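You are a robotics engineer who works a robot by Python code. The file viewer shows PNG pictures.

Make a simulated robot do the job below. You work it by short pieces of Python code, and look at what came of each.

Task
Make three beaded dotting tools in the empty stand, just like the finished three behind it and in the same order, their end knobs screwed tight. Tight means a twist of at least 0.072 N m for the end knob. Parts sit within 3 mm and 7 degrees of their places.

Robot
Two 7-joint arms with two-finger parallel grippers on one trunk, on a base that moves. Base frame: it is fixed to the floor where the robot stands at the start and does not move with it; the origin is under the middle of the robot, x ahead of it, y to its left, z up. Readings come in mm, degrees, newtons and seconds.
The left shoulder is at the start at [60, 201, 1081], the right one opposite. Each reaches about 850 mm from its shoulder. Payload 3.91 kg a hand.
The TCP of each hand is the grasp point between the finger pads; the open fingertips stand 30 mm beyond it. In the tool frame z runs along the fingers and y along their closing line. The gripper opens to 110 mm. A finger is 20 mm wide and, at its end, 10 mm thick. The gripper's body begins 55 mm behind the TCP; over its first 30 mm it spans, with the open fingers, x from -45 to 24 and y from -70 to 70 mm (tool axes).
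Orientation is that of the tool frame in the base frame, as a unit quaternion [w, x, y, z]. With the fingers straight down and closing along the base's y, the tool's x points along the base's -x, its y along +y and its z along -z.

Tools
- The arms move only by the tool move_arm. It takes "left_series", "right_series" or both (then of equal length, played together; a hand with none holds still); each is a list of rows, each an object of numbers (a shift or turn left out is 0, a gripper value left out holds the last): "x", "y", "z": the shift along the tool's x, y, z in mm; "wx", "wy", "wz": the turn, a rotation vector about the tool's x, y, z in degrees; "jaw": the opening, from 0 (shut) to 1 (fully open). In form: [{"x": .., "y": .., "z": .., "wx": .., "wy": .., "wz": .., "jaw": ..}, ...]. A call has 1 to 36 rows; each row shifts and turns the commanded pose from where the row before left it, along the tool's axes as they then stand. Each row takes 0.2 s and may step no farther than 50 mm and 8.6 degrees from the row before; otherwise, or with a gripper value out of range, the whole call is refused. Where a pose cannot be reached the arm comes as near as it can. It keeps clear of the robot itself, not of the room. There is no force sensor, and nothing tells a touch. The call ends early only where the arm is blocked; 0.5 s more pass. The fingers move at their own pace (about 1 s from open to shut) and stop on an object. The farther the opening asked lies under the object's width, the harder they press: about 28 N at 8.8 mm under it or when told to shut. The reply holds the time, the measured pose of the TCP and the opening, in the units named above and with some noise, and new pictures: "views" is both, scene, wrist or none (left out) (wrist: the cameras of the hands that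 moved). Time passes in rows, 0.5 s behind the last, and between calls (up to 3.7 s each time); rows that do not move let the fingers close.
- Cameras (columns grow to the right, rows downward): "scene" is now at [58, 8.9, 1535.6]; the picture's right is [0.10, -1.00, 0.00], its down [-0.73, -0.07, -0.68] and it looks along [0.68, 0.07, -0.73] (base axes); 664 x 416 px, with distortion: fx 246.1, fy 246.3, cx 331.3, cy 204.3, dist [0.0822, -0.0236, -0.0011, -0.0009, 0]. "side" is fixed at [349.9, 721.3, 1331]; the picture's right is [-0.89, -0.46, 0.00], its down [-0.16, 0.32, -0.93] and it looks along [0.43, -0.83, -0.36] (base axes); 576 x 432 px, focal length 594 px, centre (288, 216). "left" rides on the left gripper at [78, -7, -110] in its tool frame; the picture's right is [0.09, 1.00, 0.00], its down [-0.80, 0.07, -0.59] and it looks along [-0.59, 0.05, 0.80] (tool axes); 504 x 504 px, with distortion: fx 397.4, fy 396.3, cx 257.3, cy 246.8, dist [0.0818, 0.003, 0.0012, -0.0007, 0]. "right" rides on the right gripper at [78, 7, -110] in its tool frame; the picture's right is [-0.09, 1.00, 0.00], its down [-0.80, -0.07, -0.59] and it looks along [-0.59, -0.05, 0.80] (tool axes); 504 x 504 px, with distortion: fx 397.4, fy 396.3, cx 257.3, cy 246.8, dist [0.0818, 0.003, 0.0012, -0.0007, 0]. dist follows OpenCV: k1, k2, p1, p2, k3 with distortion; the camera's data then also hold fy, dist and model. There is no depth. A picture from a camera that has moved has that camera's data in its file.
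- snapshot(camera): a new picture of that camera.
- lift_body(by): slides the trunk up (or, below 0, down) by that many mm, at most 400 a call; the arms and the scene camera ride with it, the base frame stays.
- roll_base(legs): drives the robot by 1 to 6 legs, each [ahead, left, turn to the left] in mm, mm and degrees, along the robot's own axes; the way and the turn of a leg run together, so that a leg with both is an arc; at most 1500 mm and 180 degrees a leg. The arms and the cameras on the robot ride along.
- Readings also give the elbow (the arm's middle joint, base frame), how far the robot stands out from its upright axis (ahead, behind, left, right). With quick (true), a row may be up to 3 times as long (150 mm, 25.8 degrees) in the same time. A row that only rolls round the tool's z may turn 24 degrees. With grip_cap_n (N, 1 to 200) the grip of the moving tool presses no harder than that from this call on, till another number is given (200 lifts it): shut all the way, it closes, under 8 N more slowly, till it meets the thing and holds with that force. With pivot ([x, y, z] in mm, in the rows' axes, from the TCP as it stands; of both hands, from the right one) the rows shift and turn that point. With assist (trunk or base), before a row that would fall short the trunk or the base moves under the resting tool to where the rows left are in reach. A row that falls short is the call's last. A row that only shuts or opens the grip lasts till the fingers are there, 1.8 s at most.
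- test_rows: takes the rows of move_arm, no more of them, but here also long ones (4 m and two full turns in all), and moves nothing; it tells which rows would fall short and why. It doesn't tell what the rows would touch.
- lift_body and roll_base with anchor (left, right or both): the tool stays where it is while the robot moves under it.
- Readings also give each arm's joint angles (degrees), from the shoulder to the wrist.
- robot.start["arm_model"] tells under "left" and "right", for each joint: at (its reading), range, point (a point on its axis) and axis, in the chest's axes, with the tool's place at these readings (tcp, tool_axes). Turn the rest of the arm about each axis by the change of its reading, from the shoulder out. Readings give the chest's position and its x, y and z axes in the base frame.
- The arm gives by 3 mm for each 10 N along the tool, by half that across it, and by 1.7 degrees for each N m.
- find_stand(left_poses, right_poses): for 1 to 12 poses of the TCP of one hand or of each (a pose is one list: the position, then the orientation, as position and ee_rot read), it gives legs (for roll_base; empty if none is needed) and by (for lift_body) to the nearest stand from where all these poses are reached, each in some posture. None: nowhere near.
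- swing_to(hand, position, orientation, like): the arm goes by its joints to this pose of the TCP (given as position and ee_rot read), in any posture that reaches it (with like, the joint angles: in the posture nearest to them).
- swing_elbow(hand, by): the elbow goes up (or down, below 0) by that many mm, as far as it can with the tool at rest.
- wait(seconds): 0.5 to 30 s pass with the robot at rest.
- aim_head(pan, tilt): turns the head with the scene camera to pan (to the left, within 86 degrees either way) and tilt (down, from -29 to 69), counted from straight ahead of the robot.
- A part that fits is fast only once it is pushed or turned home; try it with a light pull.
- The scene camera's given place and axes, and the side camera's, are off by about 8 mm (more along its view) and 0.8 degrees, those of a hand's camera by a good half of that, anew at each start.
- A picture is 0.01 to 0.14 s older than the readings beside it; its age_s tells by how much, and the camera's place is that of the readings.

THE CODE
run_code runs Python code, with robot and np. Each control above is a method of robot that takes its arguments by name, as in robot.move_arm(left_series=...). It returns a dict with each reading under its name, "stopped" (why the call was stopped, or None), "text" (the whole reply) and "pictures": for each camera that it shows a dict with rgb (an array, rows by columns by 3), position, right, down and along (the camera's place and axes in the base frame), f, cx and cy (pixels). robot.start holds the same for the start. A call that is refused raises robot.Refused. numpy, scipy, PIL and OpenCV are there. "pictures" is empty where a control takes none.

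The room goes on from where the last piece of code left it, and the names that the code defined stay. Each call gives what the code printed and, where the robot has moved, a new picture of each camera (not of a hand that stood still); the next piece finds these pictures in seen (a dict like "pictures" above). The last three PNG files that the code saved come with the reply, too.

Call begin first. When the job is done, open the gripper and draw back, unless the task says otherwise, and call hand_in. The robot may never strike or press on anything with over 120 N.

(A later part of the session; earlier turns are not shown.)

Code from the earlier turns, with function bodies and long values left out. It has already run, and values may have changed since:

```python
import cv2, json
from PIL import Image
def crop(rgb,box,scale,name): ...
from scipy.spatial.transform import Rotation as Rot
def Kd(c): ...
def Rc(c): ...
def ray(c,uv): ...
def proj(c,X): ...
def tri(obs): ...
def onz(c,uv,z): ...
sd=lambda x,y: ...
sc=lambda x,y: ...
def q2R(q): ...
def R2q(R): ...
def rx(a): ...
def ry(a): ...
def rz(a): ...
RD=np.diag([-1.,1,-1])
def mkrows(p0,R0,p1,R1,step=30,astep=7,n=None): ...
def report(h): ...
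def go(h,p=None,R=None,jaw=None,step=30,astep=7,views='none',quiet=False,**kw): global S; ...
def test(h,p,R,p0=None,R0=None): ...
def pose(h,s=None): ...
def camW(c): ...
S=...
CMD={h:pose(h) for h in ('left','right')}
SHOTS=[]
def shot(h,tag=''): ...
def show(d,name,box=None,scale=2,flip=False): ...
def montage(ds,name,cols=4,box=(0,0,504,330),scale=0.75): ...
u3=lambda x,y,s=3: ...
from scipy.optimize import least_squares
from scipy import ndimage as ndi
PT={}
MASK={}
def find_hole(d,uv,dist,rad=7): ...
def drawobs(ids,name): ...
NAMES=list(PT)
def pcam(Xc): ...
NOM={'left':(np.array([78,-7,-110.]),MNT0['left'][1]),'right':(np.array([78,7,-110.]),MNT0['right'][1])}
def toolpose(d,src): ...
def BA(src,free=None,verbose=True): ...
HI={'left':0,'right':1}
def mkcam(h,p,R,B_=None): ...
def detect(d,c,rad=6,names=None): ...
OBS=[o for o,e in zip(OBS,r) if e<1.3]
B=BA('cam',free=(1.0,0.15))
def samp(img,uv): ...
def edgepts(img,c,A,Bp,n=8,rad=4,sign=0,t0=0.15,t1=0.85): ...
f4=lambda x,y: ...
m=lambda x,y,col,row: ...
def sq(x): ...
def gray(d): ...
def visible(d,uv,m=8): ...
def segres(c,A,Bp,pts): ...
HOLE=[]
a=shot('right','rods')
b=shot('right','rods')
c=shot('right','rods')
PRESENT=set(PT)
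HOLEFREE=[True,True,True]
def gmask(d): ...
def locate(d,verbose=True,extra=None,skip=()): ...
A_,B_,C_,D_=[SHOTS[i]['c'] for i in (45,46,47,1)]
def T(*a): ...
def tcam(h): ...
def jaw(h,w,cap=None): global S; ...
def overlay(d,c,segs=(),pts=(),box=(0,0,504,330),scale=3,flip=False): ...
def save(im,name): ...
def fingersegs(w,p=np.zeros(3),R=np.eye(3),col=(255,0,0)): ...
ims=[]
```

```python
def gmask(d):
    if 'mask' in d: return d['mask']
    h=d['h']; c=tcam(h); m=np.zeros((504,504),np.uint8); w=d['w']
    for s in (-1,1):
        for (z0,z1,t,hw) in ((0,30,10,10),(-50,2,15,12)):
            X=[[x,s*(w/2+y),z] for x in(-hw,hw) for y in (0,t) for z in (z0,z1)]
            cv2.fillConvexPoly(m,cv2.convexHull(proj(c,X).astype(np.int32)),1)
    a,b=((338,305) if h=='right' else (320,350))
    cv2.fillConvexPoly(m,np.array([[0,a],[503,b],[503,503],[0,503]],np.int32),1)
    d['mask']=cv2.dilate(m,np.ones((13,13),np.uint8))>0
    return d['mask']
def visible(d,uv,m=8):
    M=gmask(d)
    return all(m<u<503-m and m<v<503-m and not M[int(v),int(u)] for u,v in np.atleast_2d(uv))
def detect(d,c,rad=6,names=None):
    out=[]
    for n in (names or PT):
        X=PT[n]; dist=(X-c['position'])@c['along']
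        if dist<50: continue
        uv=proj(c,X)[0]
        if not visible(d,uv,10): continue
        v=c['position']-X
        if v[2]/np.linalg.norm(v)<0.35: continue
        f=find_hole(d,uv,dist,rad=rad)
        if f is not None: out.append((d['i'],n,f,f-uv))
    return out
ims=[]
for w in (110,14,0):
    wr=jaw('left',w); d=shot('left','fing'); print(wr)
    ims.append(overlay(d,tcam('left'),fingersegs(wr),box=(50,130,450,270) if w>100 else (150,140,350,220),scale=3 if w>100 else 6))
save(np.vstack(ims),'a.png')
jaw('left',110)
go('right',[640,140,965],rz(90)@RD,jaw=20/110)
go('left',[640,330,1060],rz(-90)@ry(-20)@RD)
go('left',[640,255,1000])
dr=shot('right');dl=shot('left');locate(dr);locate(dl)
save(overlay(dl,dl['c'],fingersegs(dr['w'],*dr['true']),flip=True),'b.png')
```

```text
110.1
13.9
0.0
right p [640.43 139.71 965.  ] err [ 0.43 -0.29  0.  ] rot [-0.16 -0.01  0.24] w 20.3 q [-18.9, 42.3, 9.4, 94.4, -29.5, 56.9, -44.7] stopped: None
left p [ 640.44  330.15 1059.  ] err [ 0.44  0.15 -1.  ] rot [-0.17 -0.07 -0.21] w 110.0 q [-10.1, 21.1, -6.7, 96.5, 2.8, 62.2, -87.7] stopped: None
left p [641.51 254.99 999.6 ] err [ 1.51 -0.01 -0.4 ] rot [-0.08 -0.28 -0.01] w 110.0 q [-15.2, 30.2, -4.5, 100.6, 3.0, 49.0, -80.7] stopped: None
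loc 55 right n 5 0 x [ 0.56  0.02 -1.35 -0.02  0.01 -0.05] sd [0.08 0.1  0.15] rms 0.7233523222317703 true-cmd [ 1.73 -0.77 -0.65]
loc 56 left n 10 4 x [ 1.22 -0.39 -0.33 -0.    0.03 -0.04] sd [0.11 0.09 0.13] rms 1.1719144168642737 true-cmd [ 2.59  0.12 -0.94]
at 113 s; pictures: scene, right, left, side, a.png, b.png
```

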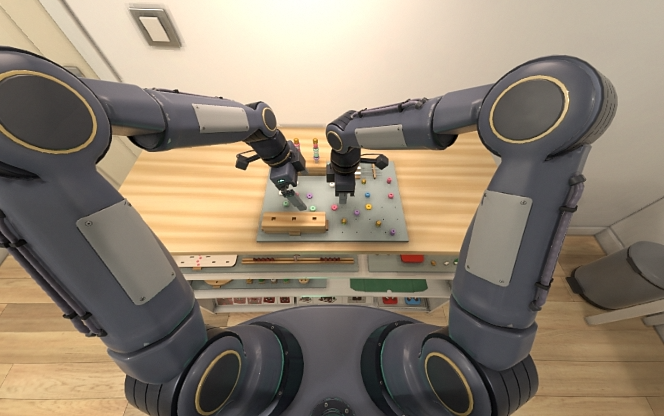

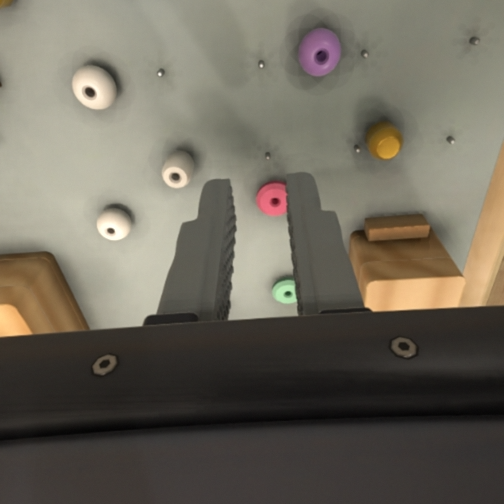

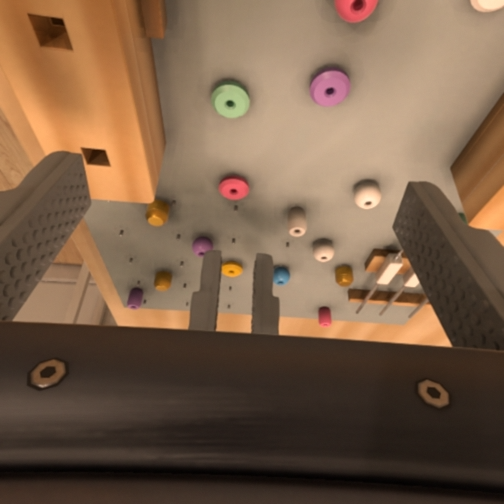

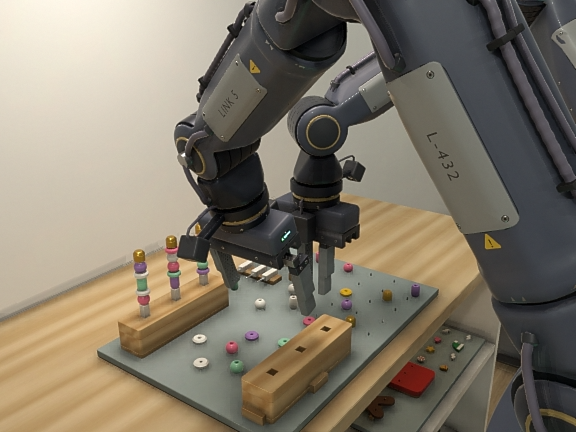

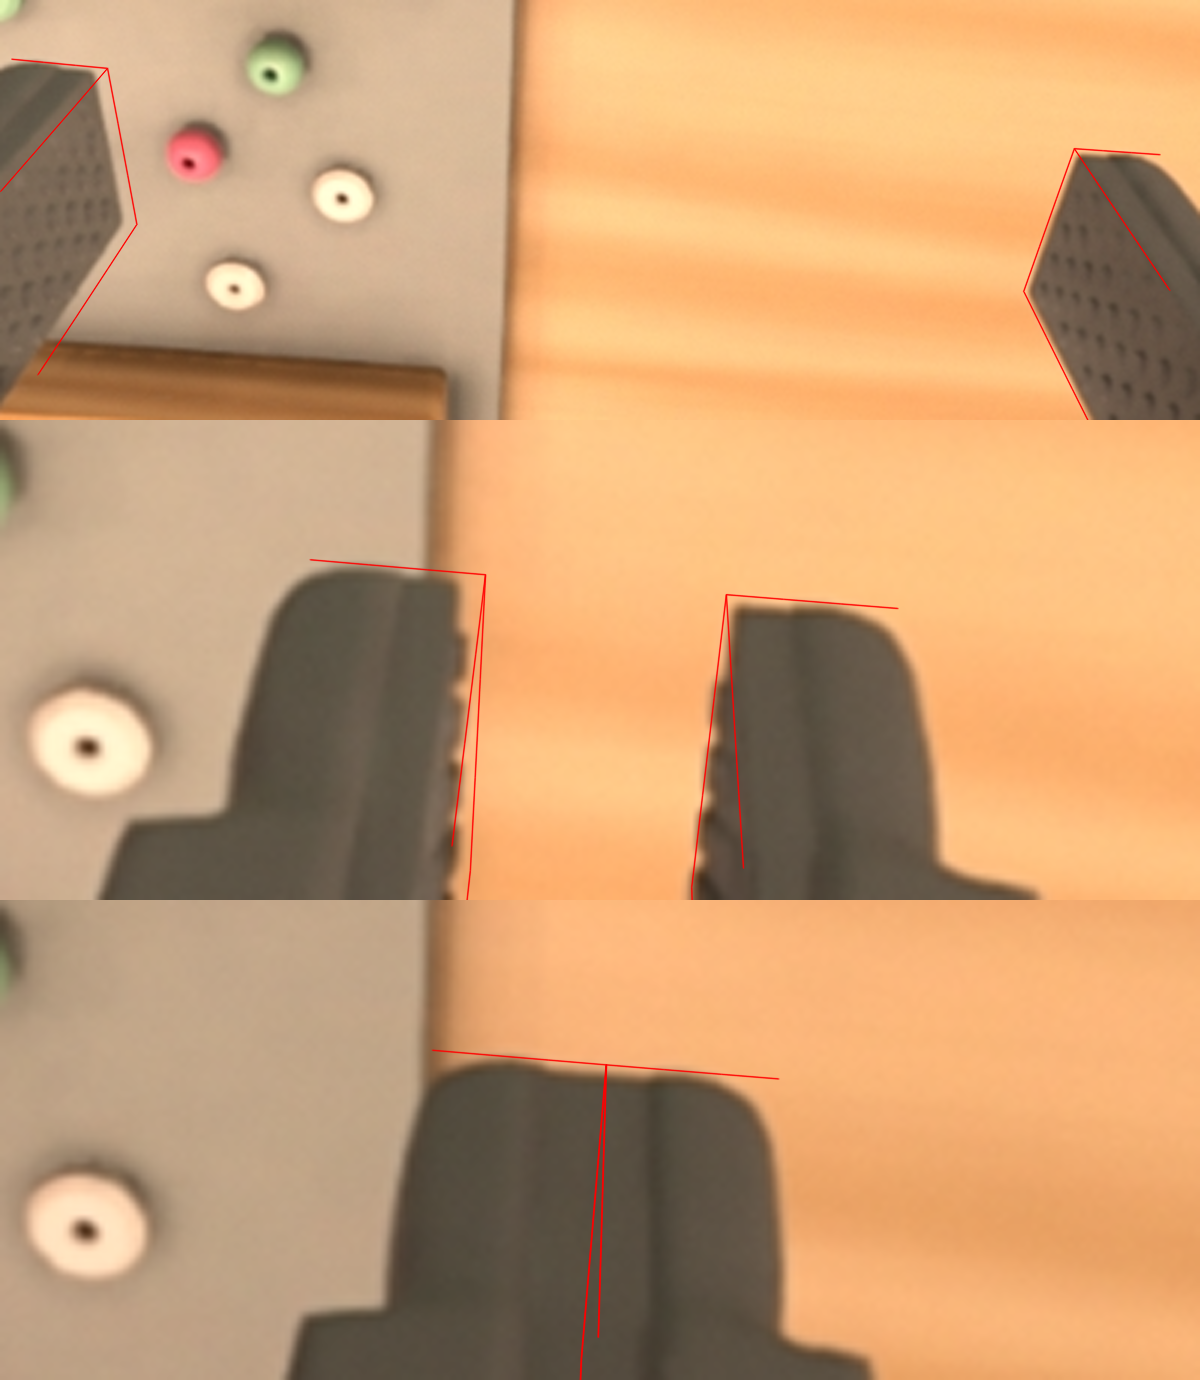

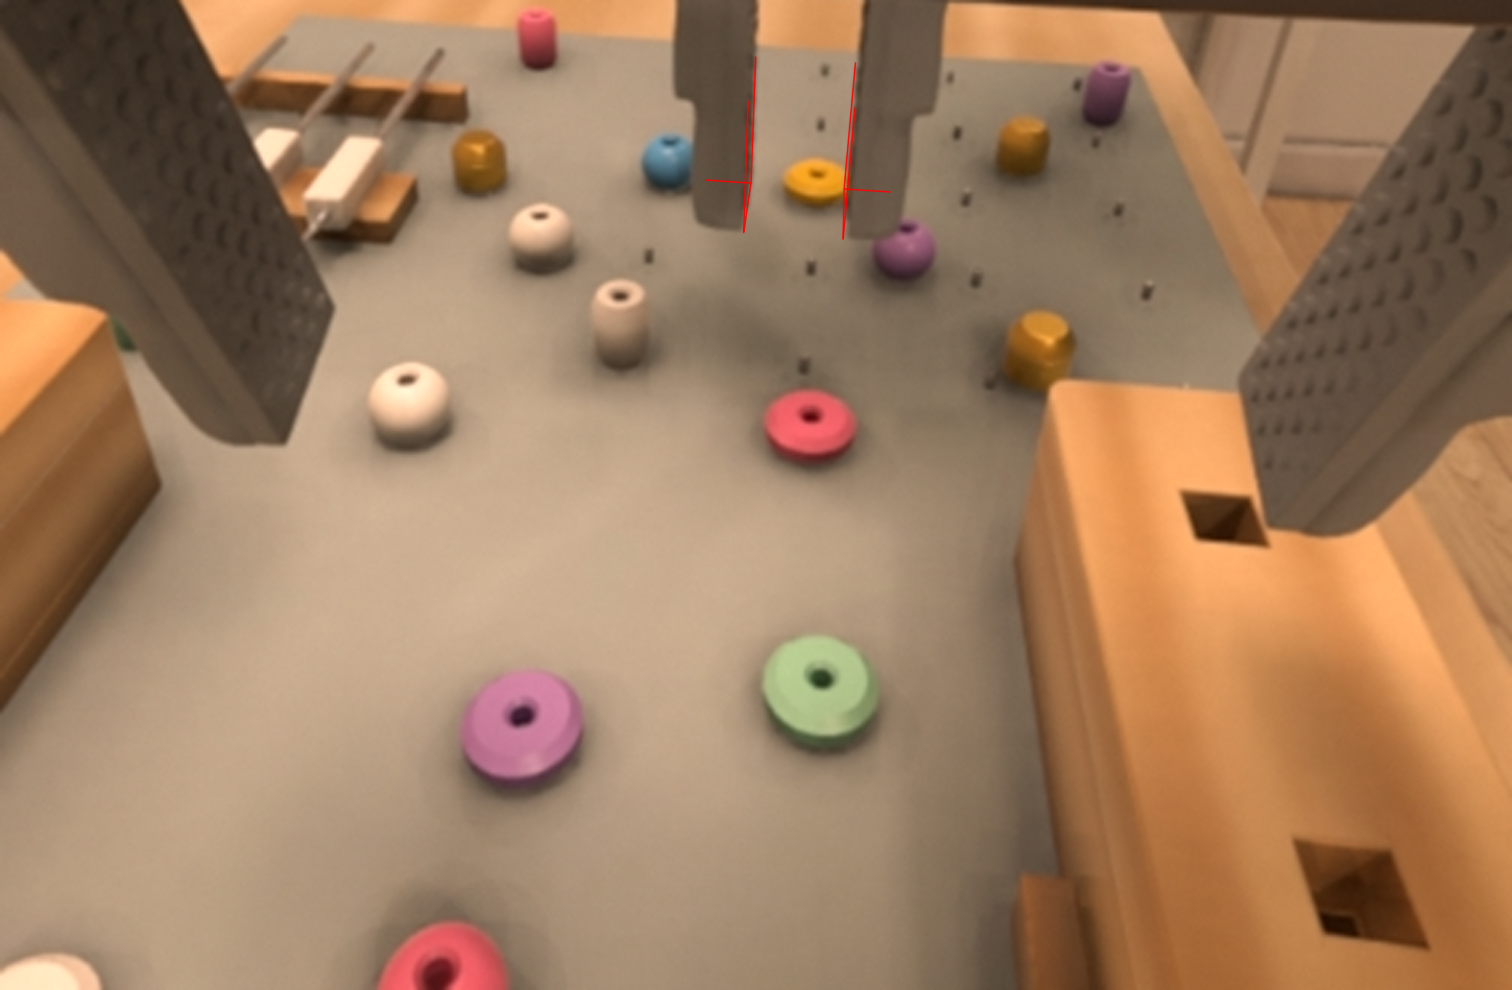

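```python
FIXY={'left':B['mt'][0][1]+0.55,'right':B['mt'][1][1]-0.5}
for i in (45,47,55,56): OBS+=detect(SHOTS[i],SHOTS[i]['c'],rad=3)
for i in (48,49,50,51): locate(SHOTS[i],verbose=False)
OBS+=detect(SHOTS[48],SHOTS[48]['c'],rad=3)
def BA2():
    ids=sorted({o[0] for o in OBS}); ix={i:k for k,i in enumerate(ids)}
    TP=[toolpose(SHOTS[i],'cam') for i in ids]; tp=np.array([0.65*a+0.35*SHOTS[i]['p'] for (a,b),i in zip(TP,ids)]); tR=np.array([b for a,b in TP])
    hi=np.array([HI[SHOTS[i]['h']] for i in ids])
    vi=np.array([ix[o[0]] for o in OBS]); pi=np.array([NAMES.index(o[1]) for o in OBS]); uv=np.array([o[2] for o in OBS]); n=len(NAMES)
    def un(x):
        m=x[:12].reshape(2,6);X=x[12:12+3*n].reshape(n,3)
        mt=np.array([NOM[h][0]+m[k,:3] for k,h in enumerate(('left','right'))]); mR=np.array([Rot.from_rotvec(np.radians(m[k,3:])).as_matrix()@NOM[h][1] for k,h in enumerate(('left','right'))])
        return mt,mR,X,x[12+3*n:].reshape(-1,6)
    def f(x):
        mt,mR,X,dv=un(x)
        R=Rot.from_rotvec(np.radians(dv[:,3:])).as_matrix()@tR; p=tp+dv[:,:3]
        cp=p+np.einsum('nij,nj->ni',R,mt[hi]); cR=R@mR[hi]
        Xc=np.einsum('nji,nj->ni',cR[vi],X[pi]-cp[vi])
        # finger centre must keep its pixel
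        e=[]
        for k,h in enumerate(('left','right')):
            t0=Bold['mt'][k].copy(); t0[1]=FIXY[h]; F=np.array([0,0,25.])
            e.append((pcam((mR[k].T@(F-mt[k]))[None])-pcam((Bold['mR'][k].T@(F-t0))[None]))[0,0]/0.15)
        return np.r_[(pcam(Xc)-uv).ravel()/0.15,(dv[:,:3]/0.55).ravel(),(dv[:,3:]/0.06).ravel(),e]
    x0=np.r_[np.array([np.r_[Bold['mt'][k]-NOM[h][0],0,0,0] for k,h in enumerate(('left','right'))]).ravel(),np.array([PT[k] for k in NAMES]).ravel(),np.zeros(6*len(ids))]
    s=least_squares(f,x0,loss='soft_l1',f_scale=2,max_nfev=60)
    mt,mR,X,dv=un(s.x); print(s.x[:12].reshape(2,6),np.median(np.abs(s.fun[:2*len(OBS)]))*.15,dv.std(0))
    return dict(mt=mt,mR=mR,X=X,dv=dv,ids=ids,tp=tp,tR=tR)
Bold=B; B=BA2()
print('shift',np.mean([B['X'][k]-PT[n] for k,n in enumerate(NAMES)],0))
for k,n in enumerate(NAMES): PT[n]=B['X'][k]
for k,i in enumerate(B['ids']):
    d=SHOTS[i]; d['true']=(B['tp'][k]+B['dv'][k,:3],Rot.from_rotvec(np.radians(B['dv'][k,3:])).as_matrix()@B['tR'][k]); d['c']=mkcam(d['h'],*d['true'])
GOOD=[SHOTS[i] for i in B['ids']]
def fitpoly(model,x,shots,n=4,t0=.25,t1=.75,rads=(3,2),imgf=gray,sign=0):
    x=np.array(x,float)
    for rad in rads:
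        data=[]
        for d in shots:
            g=imgf(d)
            for k,(a,b) in enumerate(model(x)):
                if min((a-d['c']['position'])@d['c']['along'],(b-d['c']['position'])@d['c']['along'])<50: continue
                if not visible(d,proj(d['c'],[a,(a+b)/2,b])): continue
                pts=edgepts(g,d['c'],a,b,n=n,rad=rad,t0=t0,t1=t1,sign=sign)
                if pts: data.append((d['c'],k,pts))
        def f(x):
            M=model(x); return np.concatenate([segres(c,*M[k],pts) for c,k,pts in data])
        s=least_squares(f,x,loss='cauchy',f_scale=.3); x=s.x
    return x,len(data),np.median(np.abs(s.fun))
sqm=lambda x:[(sq(x)[k],sq(x)[(k+1)%4]) for k in range(4)]
for j in range(3):
    o=fitpoly(sqm,HOLE[j],GOOD); HOLE[j]=o[0]; print(o)
for k,v in PT.items(): print(k,v)
c=SHOTS[56]['c']
fl=lambda x,y:u3(1511-x,989-y)
print('mat corner',tri([(SHOTS[23]['c'],(48,48)),(c,fl(1141,67))]),tri([(SHOTS[0]['c'],u3(472,833)),(c,fl(293,17))]))
```

```text
[[-8.67  4.44 12.95 -0.03  0.14 -0.06]
 [-0.15 -1.16  1.98 -0.07 -0.2   0.07]] 0.05995698974268748 [0.49 0.51 0.42 0.03 0.03 0.06]
shift [-0.17 -0.05 -0.43]
(array([573.77, 218.51, 933.69,  10.46,  -0.37]), 62, np.float64(0.15073935462315244))
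(array([574.12, 273.6 , 933.6 ,  10.45,  -0.46]), 49, np.float64(0.13037479068407784))
(array([574.46, 328.74, 933.59,  10.52,  -0.48]), 32, np.float64(0.0932812448629826))
purple_ball [613.85  97.   904.62]
yellow_disc [636.9   60.11 898.37]
pink_disc [635.3  162.73 897.57]
green_discA [631.59 226.77 897.66]
purple_disc [678.75 238.39 897.72]
pink_ballA [674.63 -10.88 904.56]
blue_ball [678.81  59.85 904.78]
white_cyl [679.39 139.78 908.72]
white_ballA [706.11 102.51 904.63]
white_ballB [719.07 168.65 904.62]
pink_cyl [733.3  -13.69 908.7 ]
green_cyl [789.27 145.23 909.01]
green_discB [804.13 176.02 897.93]
green_ball [646.53 307.31 904.53]
pink_ballB [678.77 279.27 904.52]
white_discA [691.07 324.24 897.47]
white_discB [730.04 285.74 897.63]
purple_cyl [548.35   1.99 908.84]
mat corner (array([528.61, -38.31, 891.84]), [np.float64(0.773758800394947), np.float64(0.7737588003949343)]) (array([828.53, -42.17, 889.2 ]), [np.float64(0.806083316321467), np.float64(0.8060833163214516)])
at 113 s; pictures: none, as the robot has not moved
```

```python
def chroma(d):
    a=d['rgb'].astype(np.float32); return (a.max(2)-a.min(2))
def silh(c,prof,X0,axis=np.array([0,0,1.]),nphi=48):
    # outline (convex hull) of a body of revolution; prof=[(r,z)]
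    e1=np.cross(axis,[1,0,0]) if abs(axis[0])<.9 else np.cross(axis,[0,1,0]); e1/=np.linalg.norm(e1); e2=np.cross(axis,e1)
    ph=np.linspace(0,2*np.pi,nphi,endpoint=False); ring=np.outer(np.cos(ph),e1)+np.outer(np.sin(ph),e2)
    X=np.vstack([X0+ring*r+axis*z for r,z in prof]); return proj(c,X)
DIRS=np.stack([np.cos(np.linspace(0,2*np.pi,20,endpoint=False)),np.sin(np.linspace(0,2*np.pi,20,endpoint=False))],1)
def fitbody(model,x,shots,imgf=chroma,rads=(3,2)):
    x=np.array(x,float)
    for rad in rads:
        data=[]
        for d in shots:
            X0,prof=model(x)
            if (X0-d['c']['position'])@d['c']['along']<50: continue
            uv=silh(d['c'],prof,X0); sup=uv[(uv@DIRS.T).argmax(0)]
            if not visible(d,sup,6): continue
            g=imgf(d); s=np.arange(-rad,rad+.01,.25); ms=[]
            for k,(u,nv) in enumerate(zip(sup,DIRS)):
                gr=-ndi.gaussian_filter1d(samp(g,u+np.outer(s,nv)),2,order=1); j=gr.argmax()
                if 0<j<len(s)-1: ms.append((k,u@nv+s[j]+.25*(gr[j-1]-gr[j+1])/(2*(gr[j-1]-2*gr[j]+gr[j+1]))))
            if ms: data.append((d['c'],np.array([m[0] for m in ms]),np.array([m[1] for m in ms])))
        def f(x):
            X0,prof=model(x); return np.concatenate([(silh(c,prof,X0)@DIRS.T).max(0)[k]-m for c,k,m in data])
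        s=least_squares(f,x,loss='cauchy',f_scale=.3,diff_step=None); x=s.x
    return x,len(data),np.median(np.abs(s.fun))
ballp=lambda R:[(R*np.cos(a),R*np.sin(a)) for a in np.radians(np.linspace(-70,70,15))]
for n in ('pink_ballA','pink_ballB','blue_ball'):
    print(n,fitbody(lambda x:(x[:3],ballp(x[3])),[*PT[n][:2],899,7],GOOD))
for n in ('pink_cyl',):
    print(n,fitbody(lambda x:(np.r_[x[:2],0],[(x[4]-1,x[2]),(x[4],x[2]+1.5),(x[4],x[3]-1.5),(x[4]-1,x[3])]),[*PT[n][:2],892,909,5.5],GOOD))
for n in ('pink_disc','yellow_disc'):
    print(n,fitbody(lambda x:(x[:3],[(x[3]-2,-3),(x[3],-1),(x[3],1),(x[3]-2,3)]),[*PT[n][:2],895,8.5],GOOD))
KN0=[np.array([731.4,67.3]),onz(SHOTS[23]['c'],(176,117),903)[:2],onz(SHOTS[23]['c'],(308,116),903)[:2]]
knobp=lambda r,z0,z1:[(r,z0),(r,z1-4.5),(r-1.2,z1-1.5),(r-2.5,z1)]
KNOB=[]
for k in KN0:
    o=fitbody(lambda x:(np.r_[x[:2],0],knobp(x[4],x[2],x[3])),[*k,892.5,906.5,6.5],GOOD,rads=(4,2)); print('knob',o); KNOB.append(o[0])
```

```text
pink_ballA (array([674.59, -10.9 , 899.  ,   7.76]), 19, np.float64(0.16299575159123236))
pink_ballB (array([678.78, 279.34, 899.61,   7.91]), 17, np.float64(0.24297930082170183))
blue_ball (array([678.87,  59.74, 898.86,   7.77]), 31, np.float64(0.1678784202282202))
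pink_cyl (array([733.41, -13.84, 892.77, 909.79,   5.52]), 17, np.float64(0.199881855152654))
pink_disc (array([635.4 , 162.71, 896.16,   9.33]), 30, np.float64(0.18034101406001923))
yellow_disc (array([636.88,  60.  , 895.89,   9.26]), 26, np.float64(0.1565337527531483))
knob (array([731.51,  67.14, 893.2 , 907.03,   6.6 ]), 31, np.float64(0.16373822550424677))
knob (array([577.61,  37.63, 892.62, 906.64,   6.48]), 12, np.float64(0.38350076152093937))
knob (array([584.96, 135.61, 892.53, 907.82,   6.27]), 19, np.float64(0.461357362637159))
at 113 s; pictures: none, as the robot has not moved
```

```python
go('left',[620,420,1100],rz(-90)@ry(-20)@RD)
go('right',[660,60,1020],rz(0)@RD)
MR=rz(-0.45)
R_pick=MR@rx(45)@rz(-90)@RD
R_place=MR@rx(45)@rz(90)@RD
go('right',[700,40,1010],rz(-90)@RD)
print(test('right',[810,70,929.3],R_pick))
go('right',[759.3,60,965],R_pick,jaw=14/110)
d=shot('right');locate(d)
RODS=[(np.array([758.5,8.3,904.7]),np.array([759.6,124.8,904.7])),(np.array([781.3,7.2,904.7]),np.array([782.1,123.1,904.7])),(np.array([809.2,6.6,904.7]),np.array([810.3,122.5,904.7]))]
def rodsegs(tip,ax,e1,a=9.4,col=(255,0,0)):
    ax=ax/np.linalg.norm(ax); e1=e1-ax*(e1@ax); e1/=np.linalg.norm(e1); e2=np.cross(ax,e1)
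    C=[e1*sx*a/2+e2*sy*a/2 for sx,sy in ((-1,-1),(1,-1),(1,1),(-1,1))]
    out=[(tip,tip+68*ax,col),(tip+100*ax,tip+116*ax,col)]
    for k in range(4):
        out+=[(tip+68*ax+C[k],tip+100*ax+C[k],col),(tip+68*ax+C[k],tip+68*ax+C[(k+1)%4],col),(tip+100*ax+C[k],tip+100*ax+C[(k+1)%4],col)]
    return out
save(overlay(d,d['c'],sum([rodsegs(a,b-a,np.array([1.,0,0])) for a,b in RODS],[]),box=(150,100,450,330),scale=5),'a.png')
```

```text
left p [ 621.11  420.84 1097.7 ] err [ 1.11  0.84 -2.3 ] rot [-0.24 -0.29 -0.01] w 110.0 q [-0.6, 13.8, -7.9, 93.1, 2.2, 72.9, -97.8] stopped: None
right p [ 660.41   60.25 1019.3 ] err [ 0.41  0.25 -0.7 ] rot [ 0.    0.   -0.18] w 20.3 q [-25.7, 33.2, -11.3, 92.3, -15.1, 61.2, 24.1] stopped: None
right p [ 701.06   41.38 1007.6 ] err [ 1.06  1.38 -2.4 ] rot [-0.14 -0.34 -0.17] w 20.3 q [-34.1, 41.4, -31.9, 84.6, 0.6, 61.4, 98.2] stopped: None
every row is in reach
right p [760.47  59.4  964.3 ] err [ 1.17 -0.6  -0.7 ] rot [-0.11 -0.26  0.3 ] w 13.9 q [0.4, 49.9, -7.4, 73.7, 34.5, 63.4, 67.0] stopped: None
loc 57 right n 8 0 x [ 0.75 -0.37 -0.31 -0.06 -0.03  0.03] sd [0.11 0.1  0.14] rms 0.7078487976569321 true-cmd [ 1.69 -0.53 -0.95]
at 123 s; pictures: scene, right, left, side, a.png
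```

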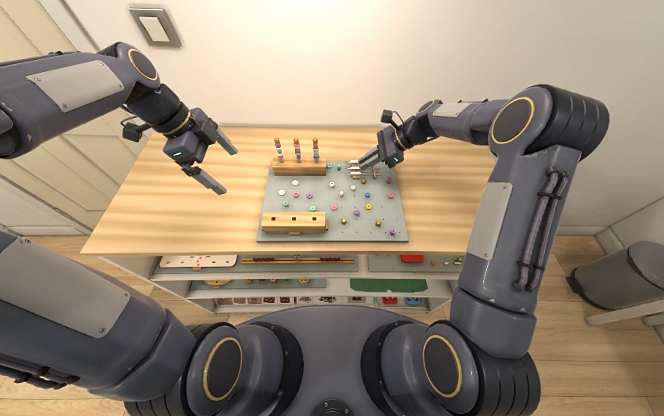

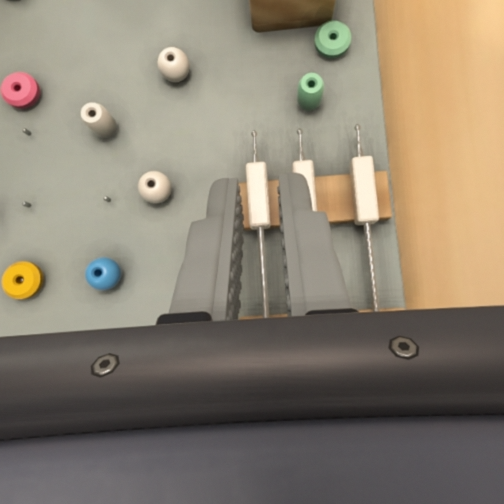

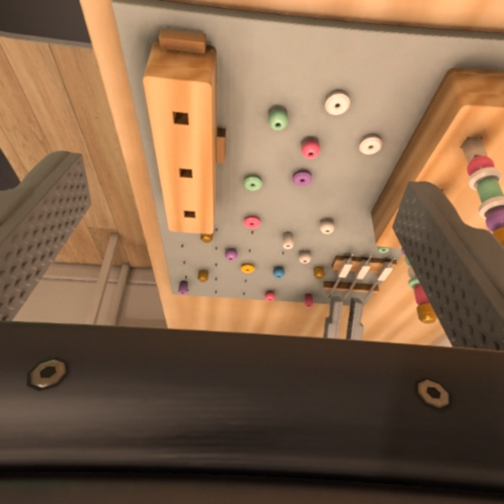

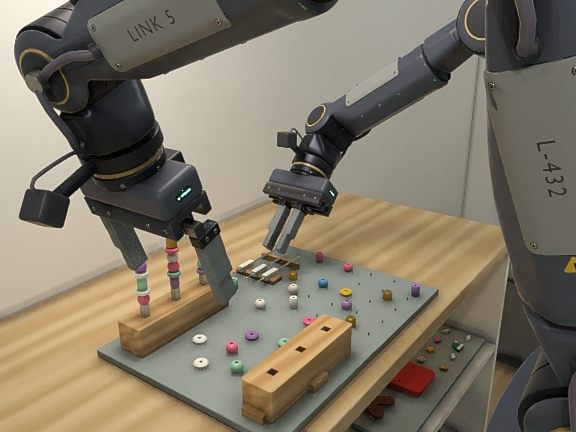

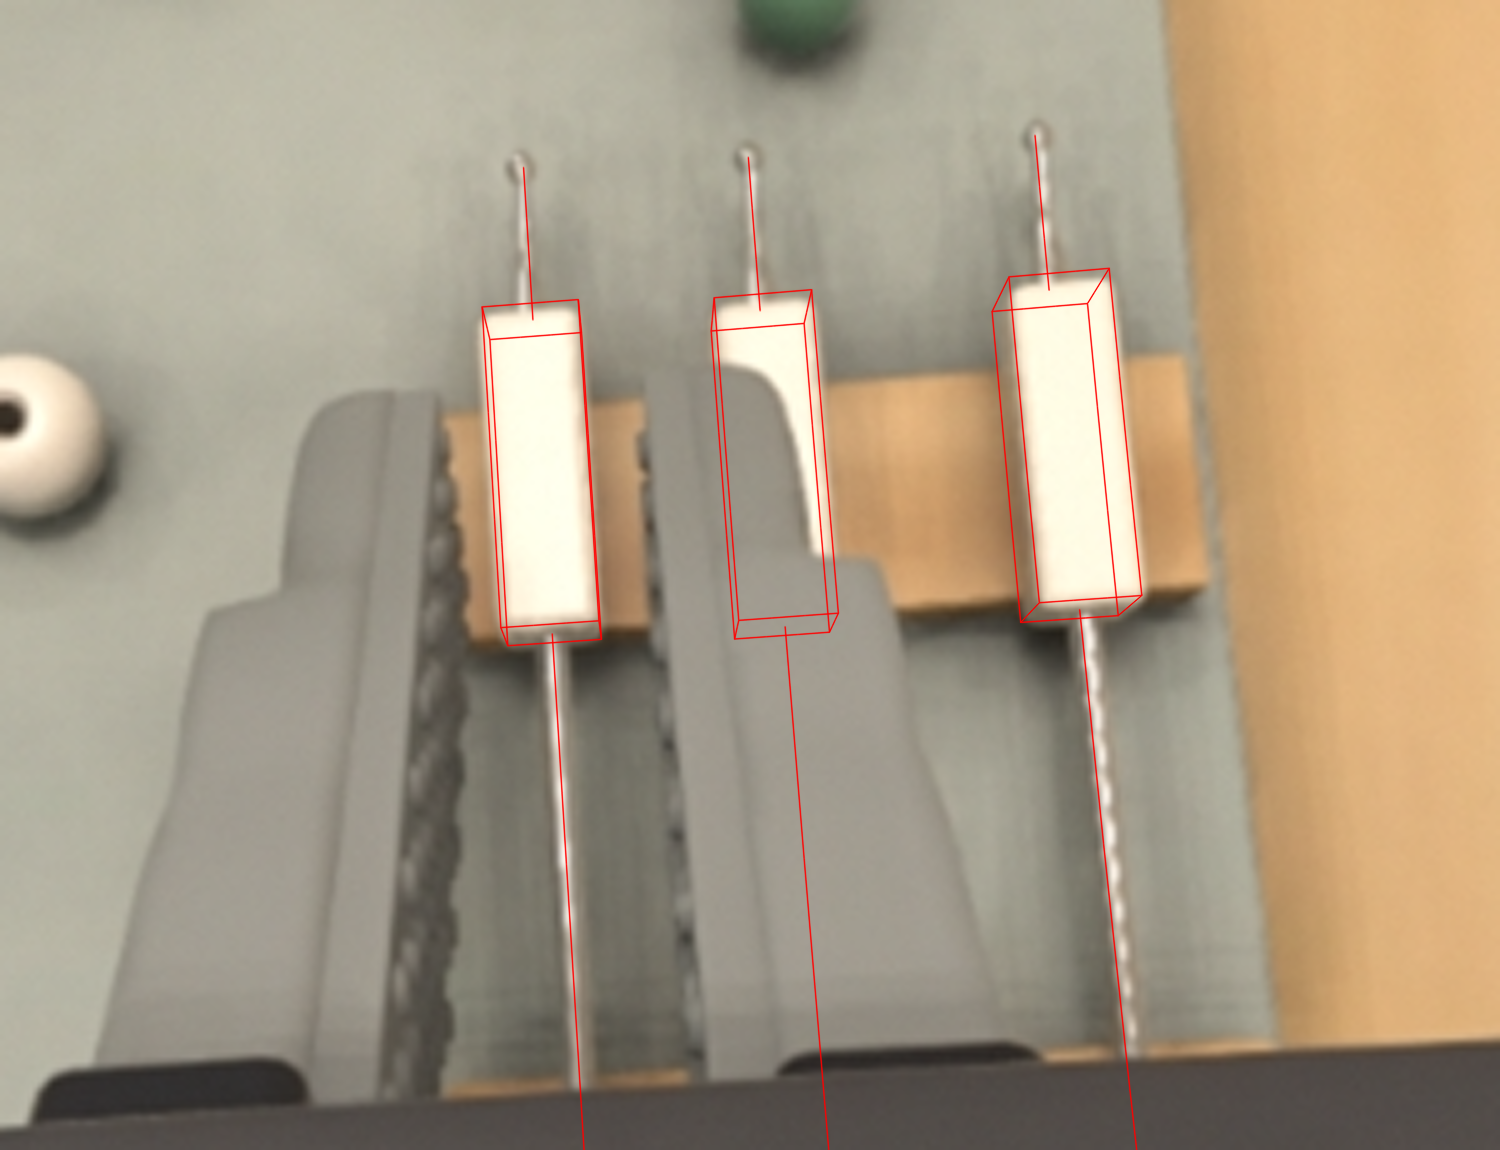

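```python
def rel(h,dp,dR=None,**kw):
    p,R=CMD[h]; return go(h,p+np.array(dp,float),R if dR is None else dR@R,quiet=True,**kw)
def servo(h,p,R,tol=0.2,n=5,skip=(),verbose=True,gain=1.0,first=True,rtol=0.25):
    p=np.array(p,float)
    if first: go(h,p+OFF[h],R,quiet=True)
    for k in range(n+1):
        d=shot(h); pt,Rt=locate(d,verbose=False,skip=skip)
        e=p-pt; er=Rot.from_matrix(R@Rt.T).as_rotvec()
        if verbose: print(' servo',d['i'],'err',e,'rot',np.degrees(er),'sd',d['sd'][:3])
        if (np.all(np.abs(e)<np.maximum(tol,0.8*d['sd'][:3])) and np.degrees(np.linalg.norm(er))<rtol) or k==n: break
        rel(h,e*gain,Rot.from_rotvec(er*0.8).as_matrix() if np.degrees(np.linalg.norm(er))>rtol*0.6 else None)
    OFF[h]=CMD[h][0]-pt
    return d
OFF={'left':np.zeros(3),'right':np.array([-1.5,0.5,1.0])}
def rodpick_tcp(j,yc=84.0,zc=901.0):
    a,b=RODS[j]; y=yc+7.07; x=a[0]+(b[0]-a[0])*(y-a[1])/(b[1]-a[1])
    return np.array([x,y,zc+7.07])-30*R_pick[:,2]
jaw('right',15)
p=rodpick_tcp(2)
go('right',p+[0,0,30],R_pick)
d=servo('right',p+[0,0,14],R_pick,tol=0.12,n=6)
```

```text
right p [810.73  69.99 957.9 ] err [ 0.9   0.13 -1.38] rot [-0.09 -0.08  0.28] w 14.9 q [-0.1, 58.8, -7.7, 57.7, 33.8, 69.1, 72.1] stopped: None
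 servo 58 err [-0.71 -0.08  0.52] rot [ 0.08  0.24 -0.17] sd [0.14 0.13 0.2 ]
 servo 59 err [ 1.08  0.48 -0.29] rot [0.1  0.14 0.26] sd [0.13 0.13 0.2 ]
 servo 60 err [-0.96 -0.67 -1.11] rot [ 0.15  0.17 -0.19] sd [0.13 0.13 0.2 ]
 servo 61 err [-0.13  0.15  0.05] rot [-0.27 -0.48 -0.28] sd [0.13 0.13 0.19]
 servo 62 err [ 1.62 -0.37  1.02] rot [-0.34 -0.06  0.28] sd [0.13 0.14 0.21]
 servo 63 err [-0.93  0.27  0.19] rot [ 0.21 -0.04  0.29] sd [0.14 0.13 0.2 ]
 servo 64 err [0.08 0.02 0.19] rot [ 0.18  0.44 -0.22] sd [0.13 0.13 0.2 ]
at 128 s; pictures: scene, right, side
```

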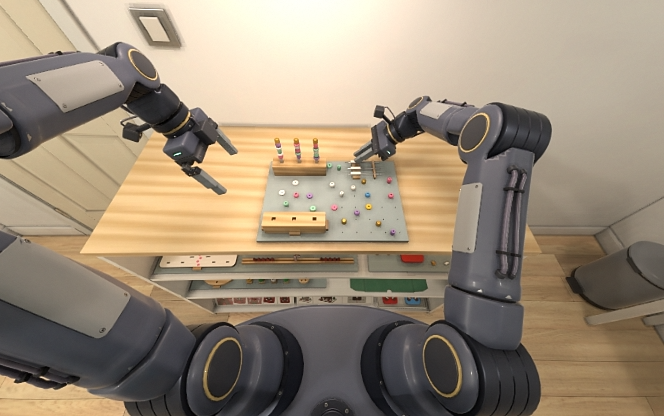

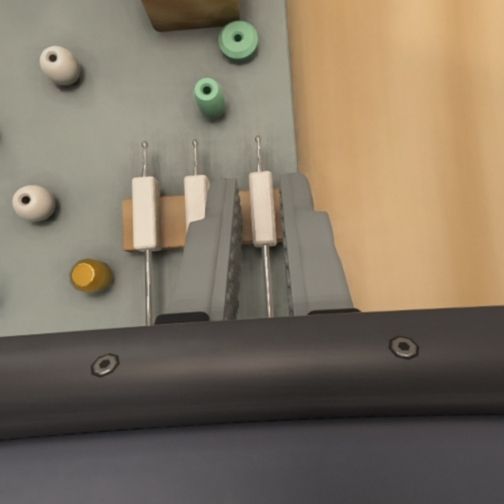

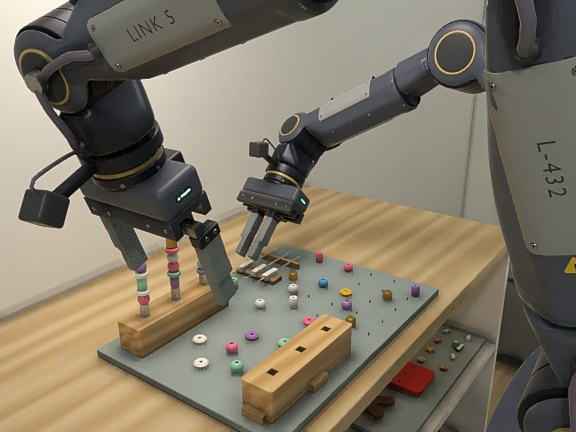

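```python
rel('right',[0,0,6])
def probe(steps,h='right'):
    d=shot(h);p0,R0=locate(d,verbose=False);c0=CMD[h][0].copy(); pp=p0
    for s in steps:
        rel(h,s); d=shot(h); p,R=locate(d,verbose=False)
        print('cmd',np.array(s,float),'got',p-pp,'cum err',p-p0-(CMD[h][0]-c0),'rot',np.degrees(Rot.from_matrix(R@R0.T).as_rotvec()),'cam',toolpose(d,'cam')[0]-p,'read',d['p']-p); pp=p
probe([[0,0,0]]*3+[[.3,0,0]]*6+[[-.3,0,0]]*6+[[0,.3,0]]*4+[[0,-.3,0]]*4+[[0,0,-.5]]*5)
```

```text
cmd [0. 0. 0.] got [ 0.14 -0.02 -0.28] cum err [ 0.14 -0.02 -0.28] rot [0.01 0.03 0.  ] cam [-0.25 -0.72 -0.51] read [ 0.77 -0.84  0.13]
cmd [0. 0. 0.] got [-0.08  0.02 -0.03] cum err [ 0.06  0.01 -0.31] rot [0.02 0.04 0.  ] cam [-0.19 -0.72 -0.57] read [ 0.74 -0.78  0.06]
cmd [0. 0. 0.] got [-0.02  0.01 -0.03] cum err [ 0.04  0.02 -0.35] rot [0.02 0.05 0.  ] cam [-0.18 -0.73 -0.54] read [ 0.75 -0.79  0.09]
cmd [0.3 0.  0. ] got [-0.   -0.02  0.02] cum err [-0.26  0.   -0.33] rot [0.02 0.05 0.  ] cam [-0.17 -0.71 -0.56] read [ 0.76 -0.78  0.07]
cmd [0.3 0.  0. ] got [0.01 0.01 0.  ] cum err [-0.54  0.01 -0.32] rot [0.01 0.05 0.  ] cam [-0.19 -0.73 -0.57] read [ 0.74 -0.78  0.07]
cmd [0.3 0.  0. ] got [0.91 0.18 0.05] cum err [ 0.06  0.2  -0.27] rot [ 0.05  0.07 -0.03] cam [-0.31 -0.66  0.91] read [ 0.15  0.9  -0.09]
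cmd [0.3 0.  0. ] got [-0.22 -0.43  0.38] cum err [-0.46 -0.23  0.11] rot [-0.02  0.07  0.01] cam [ 0.47  0.07 -0.31] read [-0.81  1.14 -0.06]
cmd [0.3 0.  0. ] got [ 0.11 -0.24  0.15] cum err [-0.65 -0.47  0.26] rot [-0.03  0.06  0.01] cam [ 0.43  0.1  -0.36] read [-0.8   1.2  -0.11]
cmd [0.3 0.  0. ] got [-0.01  0.03 -0.02] cum err [-0.95 -0.44  0.24] rot [-0.03  0.06  0.01] cam [ 0.41  0.16 -0.34] read [-0.79  1.17 -0.09]
cmd [-0.3  0.   0. ] got [-0.02  0.04 -0.05] cum err [-0.67 -0.39  0.19] rot [-0.03  0.06  0.01] cam [ 0.42  0.12 -0.39] read [-0.79  1.22 -0.04]
cmd [-0.3  0.   0. ] got [-0.01 -0.    0.01] cum err [-0.39 -0.4   0.19] rot [-0.02  0.07  0.02] cam [ 0.43  0.13 -0.39] read [-0.77  1.23 -0.15]
cmd [-0.3  0.   0. ] got [-1.01  0.04  0.21] cum err [-1.09 -0.36  0.4 ] rot [-0.07  0.09 -0.02] cam [-0.28 -0.83 -0.72] read [0.14 0.46 1.34]
cmd [-0.3  0.   0. ] got [0.04 0.19 0.1 ] cum err [-0.76 -0.17  0.5 ] rot [-0.07  0.08 -0.02] cam [-0.29 -0.92 -0.72] read [0.29 0.41 1.35]
cmd [-0.3  0.   0. ] got [ 0.08 -0.03  0.02] cum err [-0.38 -0.2   0.52] rot [-0.08  0.07 -0.01] cam [-0.27 -0.88 -0.74] read [0.22 0.34 1.32]
cmd [-0.3  0.   0. ] got [ 0.    0.01 -0.02] cum err [-0.08 -0.19  0.5 ] rot [-0.08  0.06 -0.01] cam [-0.27 -0.88 -0.73] read [0.21 0.43 1.34]
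cmd [0.  0.3 0. ] got [-0.01 -0.01 -0.  ] cum err [-0.09 -0.5   0.5 ] rot [-0.08  0.07 -0.02] cam [-0.26 -0.88 -0.72] read [0.22 0.44 1.35]
cmd [0.  0.3 0. ] got [-0.    0.19 -0.96] cum err [-0.09 -0.6  -0.46] rot [-0.03  0.06  0.01] cam [-0.16 -0.33 -0.14] read [-0.23 -1.96 -0.79]
cmd [0.  0.3 0. ] got [ 0.14  1.14 -0.1 ] cum err [ 0.05  0.23 -0.56] rot [ 0.09  0.09 -0.  ] cam [-0.94  0.37 -0.38] read [ 0.68 -0.8   0.41]
cmd [0.  0.3 0. ] got [-0.03  0.12 -0.09] cum err [ 0.02  0.05 -0.66] rot [ 0.09  0.11 -0.  ] cam [-1.06  0.33 -0.39] read [ 0.69 -0.82  0.41]
cmd [ 0.  -0.3  0. ] got [-0.03 -0.06 -0.03] cum err [-0.01  0.3  -0.69] rot [ 0.09  0.11 -0.  ] cam [-1.01  0.29 -0.35] read [ 0.64 -0.88  0.44]
cmd [ 0.  -0.3  0. ] got [-0.05 -0.74  0.37] cum err [-0.06 -0.15 -0.32] rot [ 0.03  0.01 -0.04] cam [ 0.2  -1.58  0.34] read [-1.    0.3  -0.33]
cmd [ 0.  -0.3  0. ] got [ 0.04 -0.13  0.06] cum err [-0.02  0.02 -0.26] rot [ 0.04 -0.01 -0.04] cam [ 0.2  -1.55  0.38] read [-1.01  0.23 -0.3 ]
cmd [ 0.  -0.3  0. ] got [-0.    0.03  0.02] cum err [-0.02  0.36 -0.23] rot [ 0.04 -0.01 -0.03] cam [ 0.2  -1.59  0.35] read [-1.03  0.3  -0.32]
cmd [ 0.   0.  -0.5] got [ 0.17 -0.65 -0.75] cum err [ 0.15 -0.29 -0.49] rot [0.02 0.07 0.  ] cam [-0.1  -0.74  0.11] read [0.54 0.21 1.13]
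cmd [ 0.   0.  -0.5] got [ 0.06 -0.13 -0.07] cum err [ 0.21 -0.43 -0.05] rot [0.02 0.06 0.01] cam [-0.14 -0.59  0.18] read [0.48 0.35 1.2 ]
cmd [ 0.   0.  -0.5] got [-0.13  0.3  -0.8 ] cum err [ 0.07 -0.13 -0.35] rot [-0.03  0.06 -0.02] cam [ 0.21 -0.03  0.65] read [ 0.17 -1.64 -0.9 ]
cmd [ 0.   0.  -0.5] got [ 0.12 -0.   -0.07] cum err [ 0.2  -0.13  0.07] rot [-0.03  0.04 -0.03] cam [ 0.15 -0.11  0.72] read [ 0.15 -1.62 -0.73]
cmd [ 0.   0.  -0.5] got [ 0.02 -0.37 -1.3 ] cum err [ 0.21 -0.5  -0.72] rot [ 0.01  0.03 -0.07] cam [-0.45 -1.09 -0.57] read [-0.61  0.85  0.67]
at 139 s; pictures: scene, right, side
```

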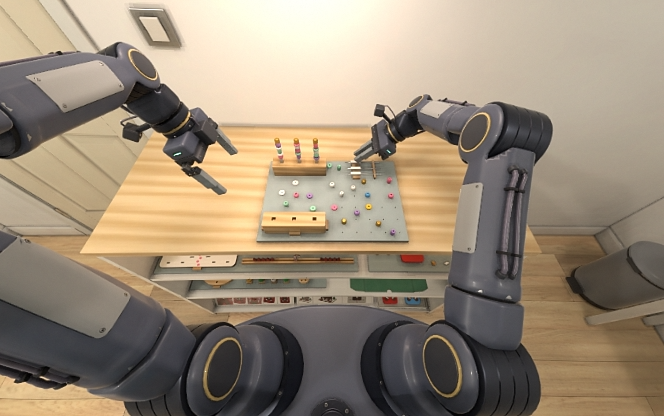

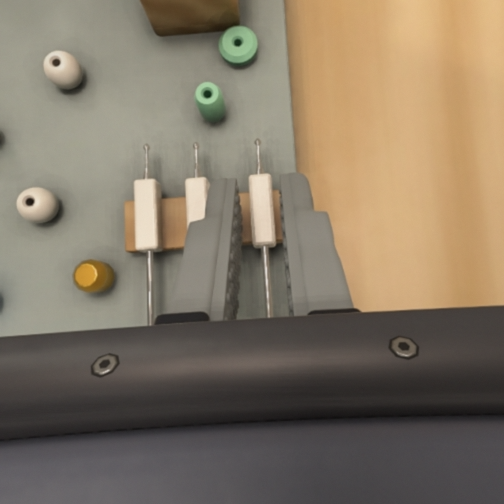

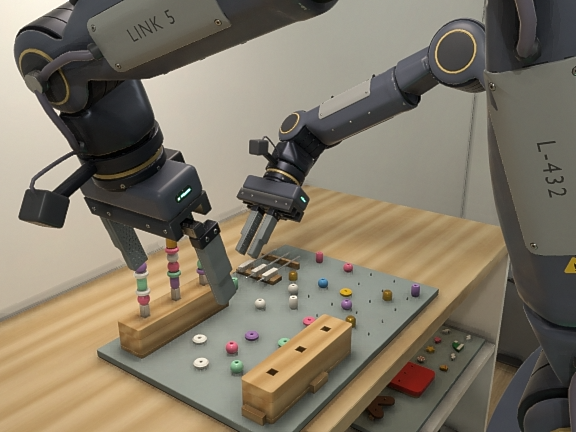

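```python
def path(h,pts,R=None,views='none',jaws=None,**kw):
    """rows through the list of points (pure shifts)"""
    global S
    p0,R0=CMD[h]; rows=[]
    for k,p in enumerate(pts):
        p=np.array(p,float); R1=R0 if R is None else R
        rr=mkrows(p0,R0,p,R1); 
        if jaws and jaws[k] is not None: rr[0]['jaw']=jaws[k]/110
        rows+=rr; p0,R0=p,R1
    S=robot.move_arm(**{h+'_series':rows},views=views,**kw); CMD[h]=(p0,R0)
    if S['stopped']: print('STOPPED',S['text']); raise RuntimeError('stopped')
base=CMD['right'][0].copy()
ref=None
for dx,dy in [(0,0),(0,0),(0,0),(.3,0),(.6,0),(.9,0),(.6,0),(.3,0),(0,0),(0,.3),(0,.6),(0,.3),(0,0),(-.3,-.3)]:
    t=base+[dx,dy,0]
    path('right',[t+[0,0,4],t+[0,0,4],t+[0,0,2],t])
    d=shot('right');p,R=locate(d,verbose=False)
    if ref is None: ref=(p-t,R)
    print((dx,dy),'err',p-t-ref[0],'rot',np.degrees(Rot.from_matrix(R@ref[1].T).as_rotvec()))
print(ref[0])
```

```text
(0, 0) err [0. 0. 0.] rot [0. 0. 0.]
(0, 0) err [-0.92 -1.19  0.94] rot [-0.03 -0.02 -0.01]
(0, 0) err [-0.59 -0.26  0.05] rot [ 0.03 -0.01  0.01]
(0.3, 0) err [-0.59  0.65  0.31] rot [-0.04  0.01  0.05]
(0.6, 0) err [-0.73  0.09 -0.56] rot [ 0.01 -0.01  0.05]
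(0.9, 0) err [-0.92 -0.32  0.1 ] rot [-0.01 -0.01 -0.01]
(0.6, 0) err [-0.24 -0.76  0.31] rot [-0.   -0.02 -0.03]
(0.3, 0) err [-0.49 -0.6  -0.13] rot [-0.01 -0.01 -0.02]
(0, 0) err [-1.1  -0.78 -0.03] rot [ 0.06  0.02 -0.01]
(0, 0.3) err [-0.72 -0.54  1.27] rot [0.01 0.02 0.03]
(0, 0.6) err [ 0.4  -0.12  1.17] rot [-0.   -0.04 -0.03]
(0, 0.3) err [-0.37 -0.11  0.37] rot [0.06 0.01 0.02]
(0, 0) err [-0.14 -0.22  0.44] rot [0.06 0.   0.03]
(-0.3, -0.3) err [-0.64 -0.31  0.55] rot [0.04 0.06 0.02]
[ 1.67  0.38 -1.65]
at 155 s; pictures: scene, side
```

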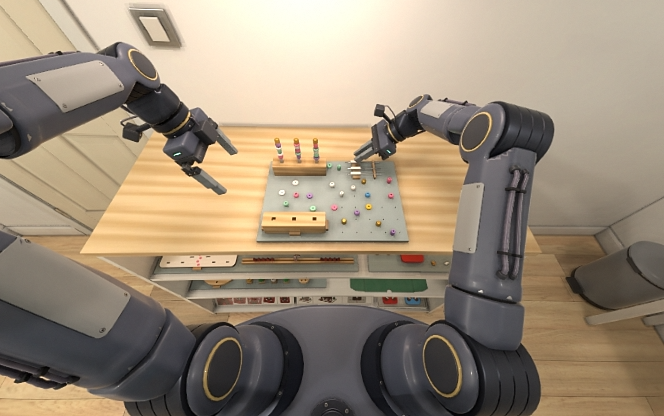

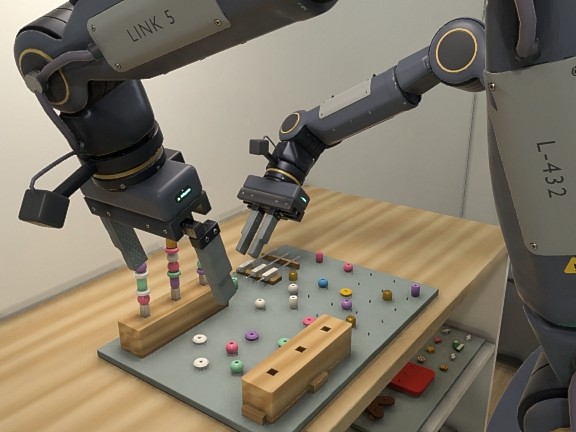

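```python
def servo(h,p,R=None,tol=(.4,.4,.4),n=6,skip=(),verbose=True,up=np.array([0,0,2.5]),first=True,meas=None):
    """bring the true TCP to p; retries come from 'up'"""
    p=np.array(p,float); offs=[]; tol=np.ones(3)*tol
    if first: path(h,[p+OFF[h],p+OFF[h]],R)
    for k in range(n+1):
        d=shot(h); pt,Rt=locate(d,verbose=False,skip=skip)
        e=p-pt; offs.append(CMD[h][0]-pt)
        if verbose: print(' servo',d['i'],'err',e,'rot',np.degrees(Rot.from_matrix(Rt@CMD[h][1].T).as_rotvec()),'sd',d['sd'][:3])
        if np.all(np.abs(e)<tol) or k==n: break
        t=p+np.mean(offs[-4:],0); path(h,[t+up,t+up,t,t])
    OFF[h]=np.mean(offs[-4:],0)
    return d
OFF['right']=np.array([-1.15,0,1.3])
p=rodpick_tcp(2)
d=servo('right',p+[0,0,11],tol=.7)
d=servo('right',p+[0,0,0.3],tol=(.5,.8,.5))
save(overlay(d,d['c'],fingersegs(d['w'],*d['true']),box=(150,100,400,330),scale=5),'a.png')
```

```text
servo 108 err [ 0.76 -0.29 -0.78] rot [-0.15 -0.39  0.07] sd [0.12 0.13 0.19]
 servo 109 err [-0.72  0.32  0.67] rot [-0.12 -0.43  0.09] sd [0.12 0.12 0.19]
 servo 110 err [-0.65  0.75  0.18] rot [-0.07 -0.44  0.05] sd [0.12 0.13 0.19]
 servo 111 err [0.28 0.26 1.04] rot [-0.09 -0.34  0.1 ] sd [0.13 0.12 0.19]
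 servo 112 err [-0.58 -0.3   1.07] rot [-0.1  -0.31  0.13] sd [0.13 0.13 0.2 ]
 servo 113 err [-0.59  0.42 -0.2 ] rot [-0.05 -0.28  0.09] sd [0.14 0.13 0.2 ]
 servo 114 err [-0.97 -0.41  0.47] rot [-0.1 -0.3  0.2] sd [0.17 0.2  0.28]
 servo 115 err [ 0.74 -0.9  -1.  ] rot [-0.13 -0.36  0.09] sd [0.14 0.18 0.26]
 servo 116 err [ 0.83 -0.32 -0.19] rot [-0.14 -0.38  0.06] sd [0.14 0.18 0.25]
 servo 117 err [0.81 0.47 0.52] rot [-0.17 -0.36 -0.01] sd [0.14 0.19 0.25]
 servo 118 err [ 0.53 -0.13 -0.04] rot [-0.2  -0.35  0.07] sd [0.15 0.19 0.27]
 servo 119 err [0.35 0.54 0.64] rot [-0.18 -0.36  0.11] sd [0.14 0.18 0.25]
 servo 120 err [0.12 0.72 0.35] rot [-0.17 -0.36  0.1 ] sd [0.13 0.18 0.25]
at 166 s; pictures: scene, right, side, a.png
```

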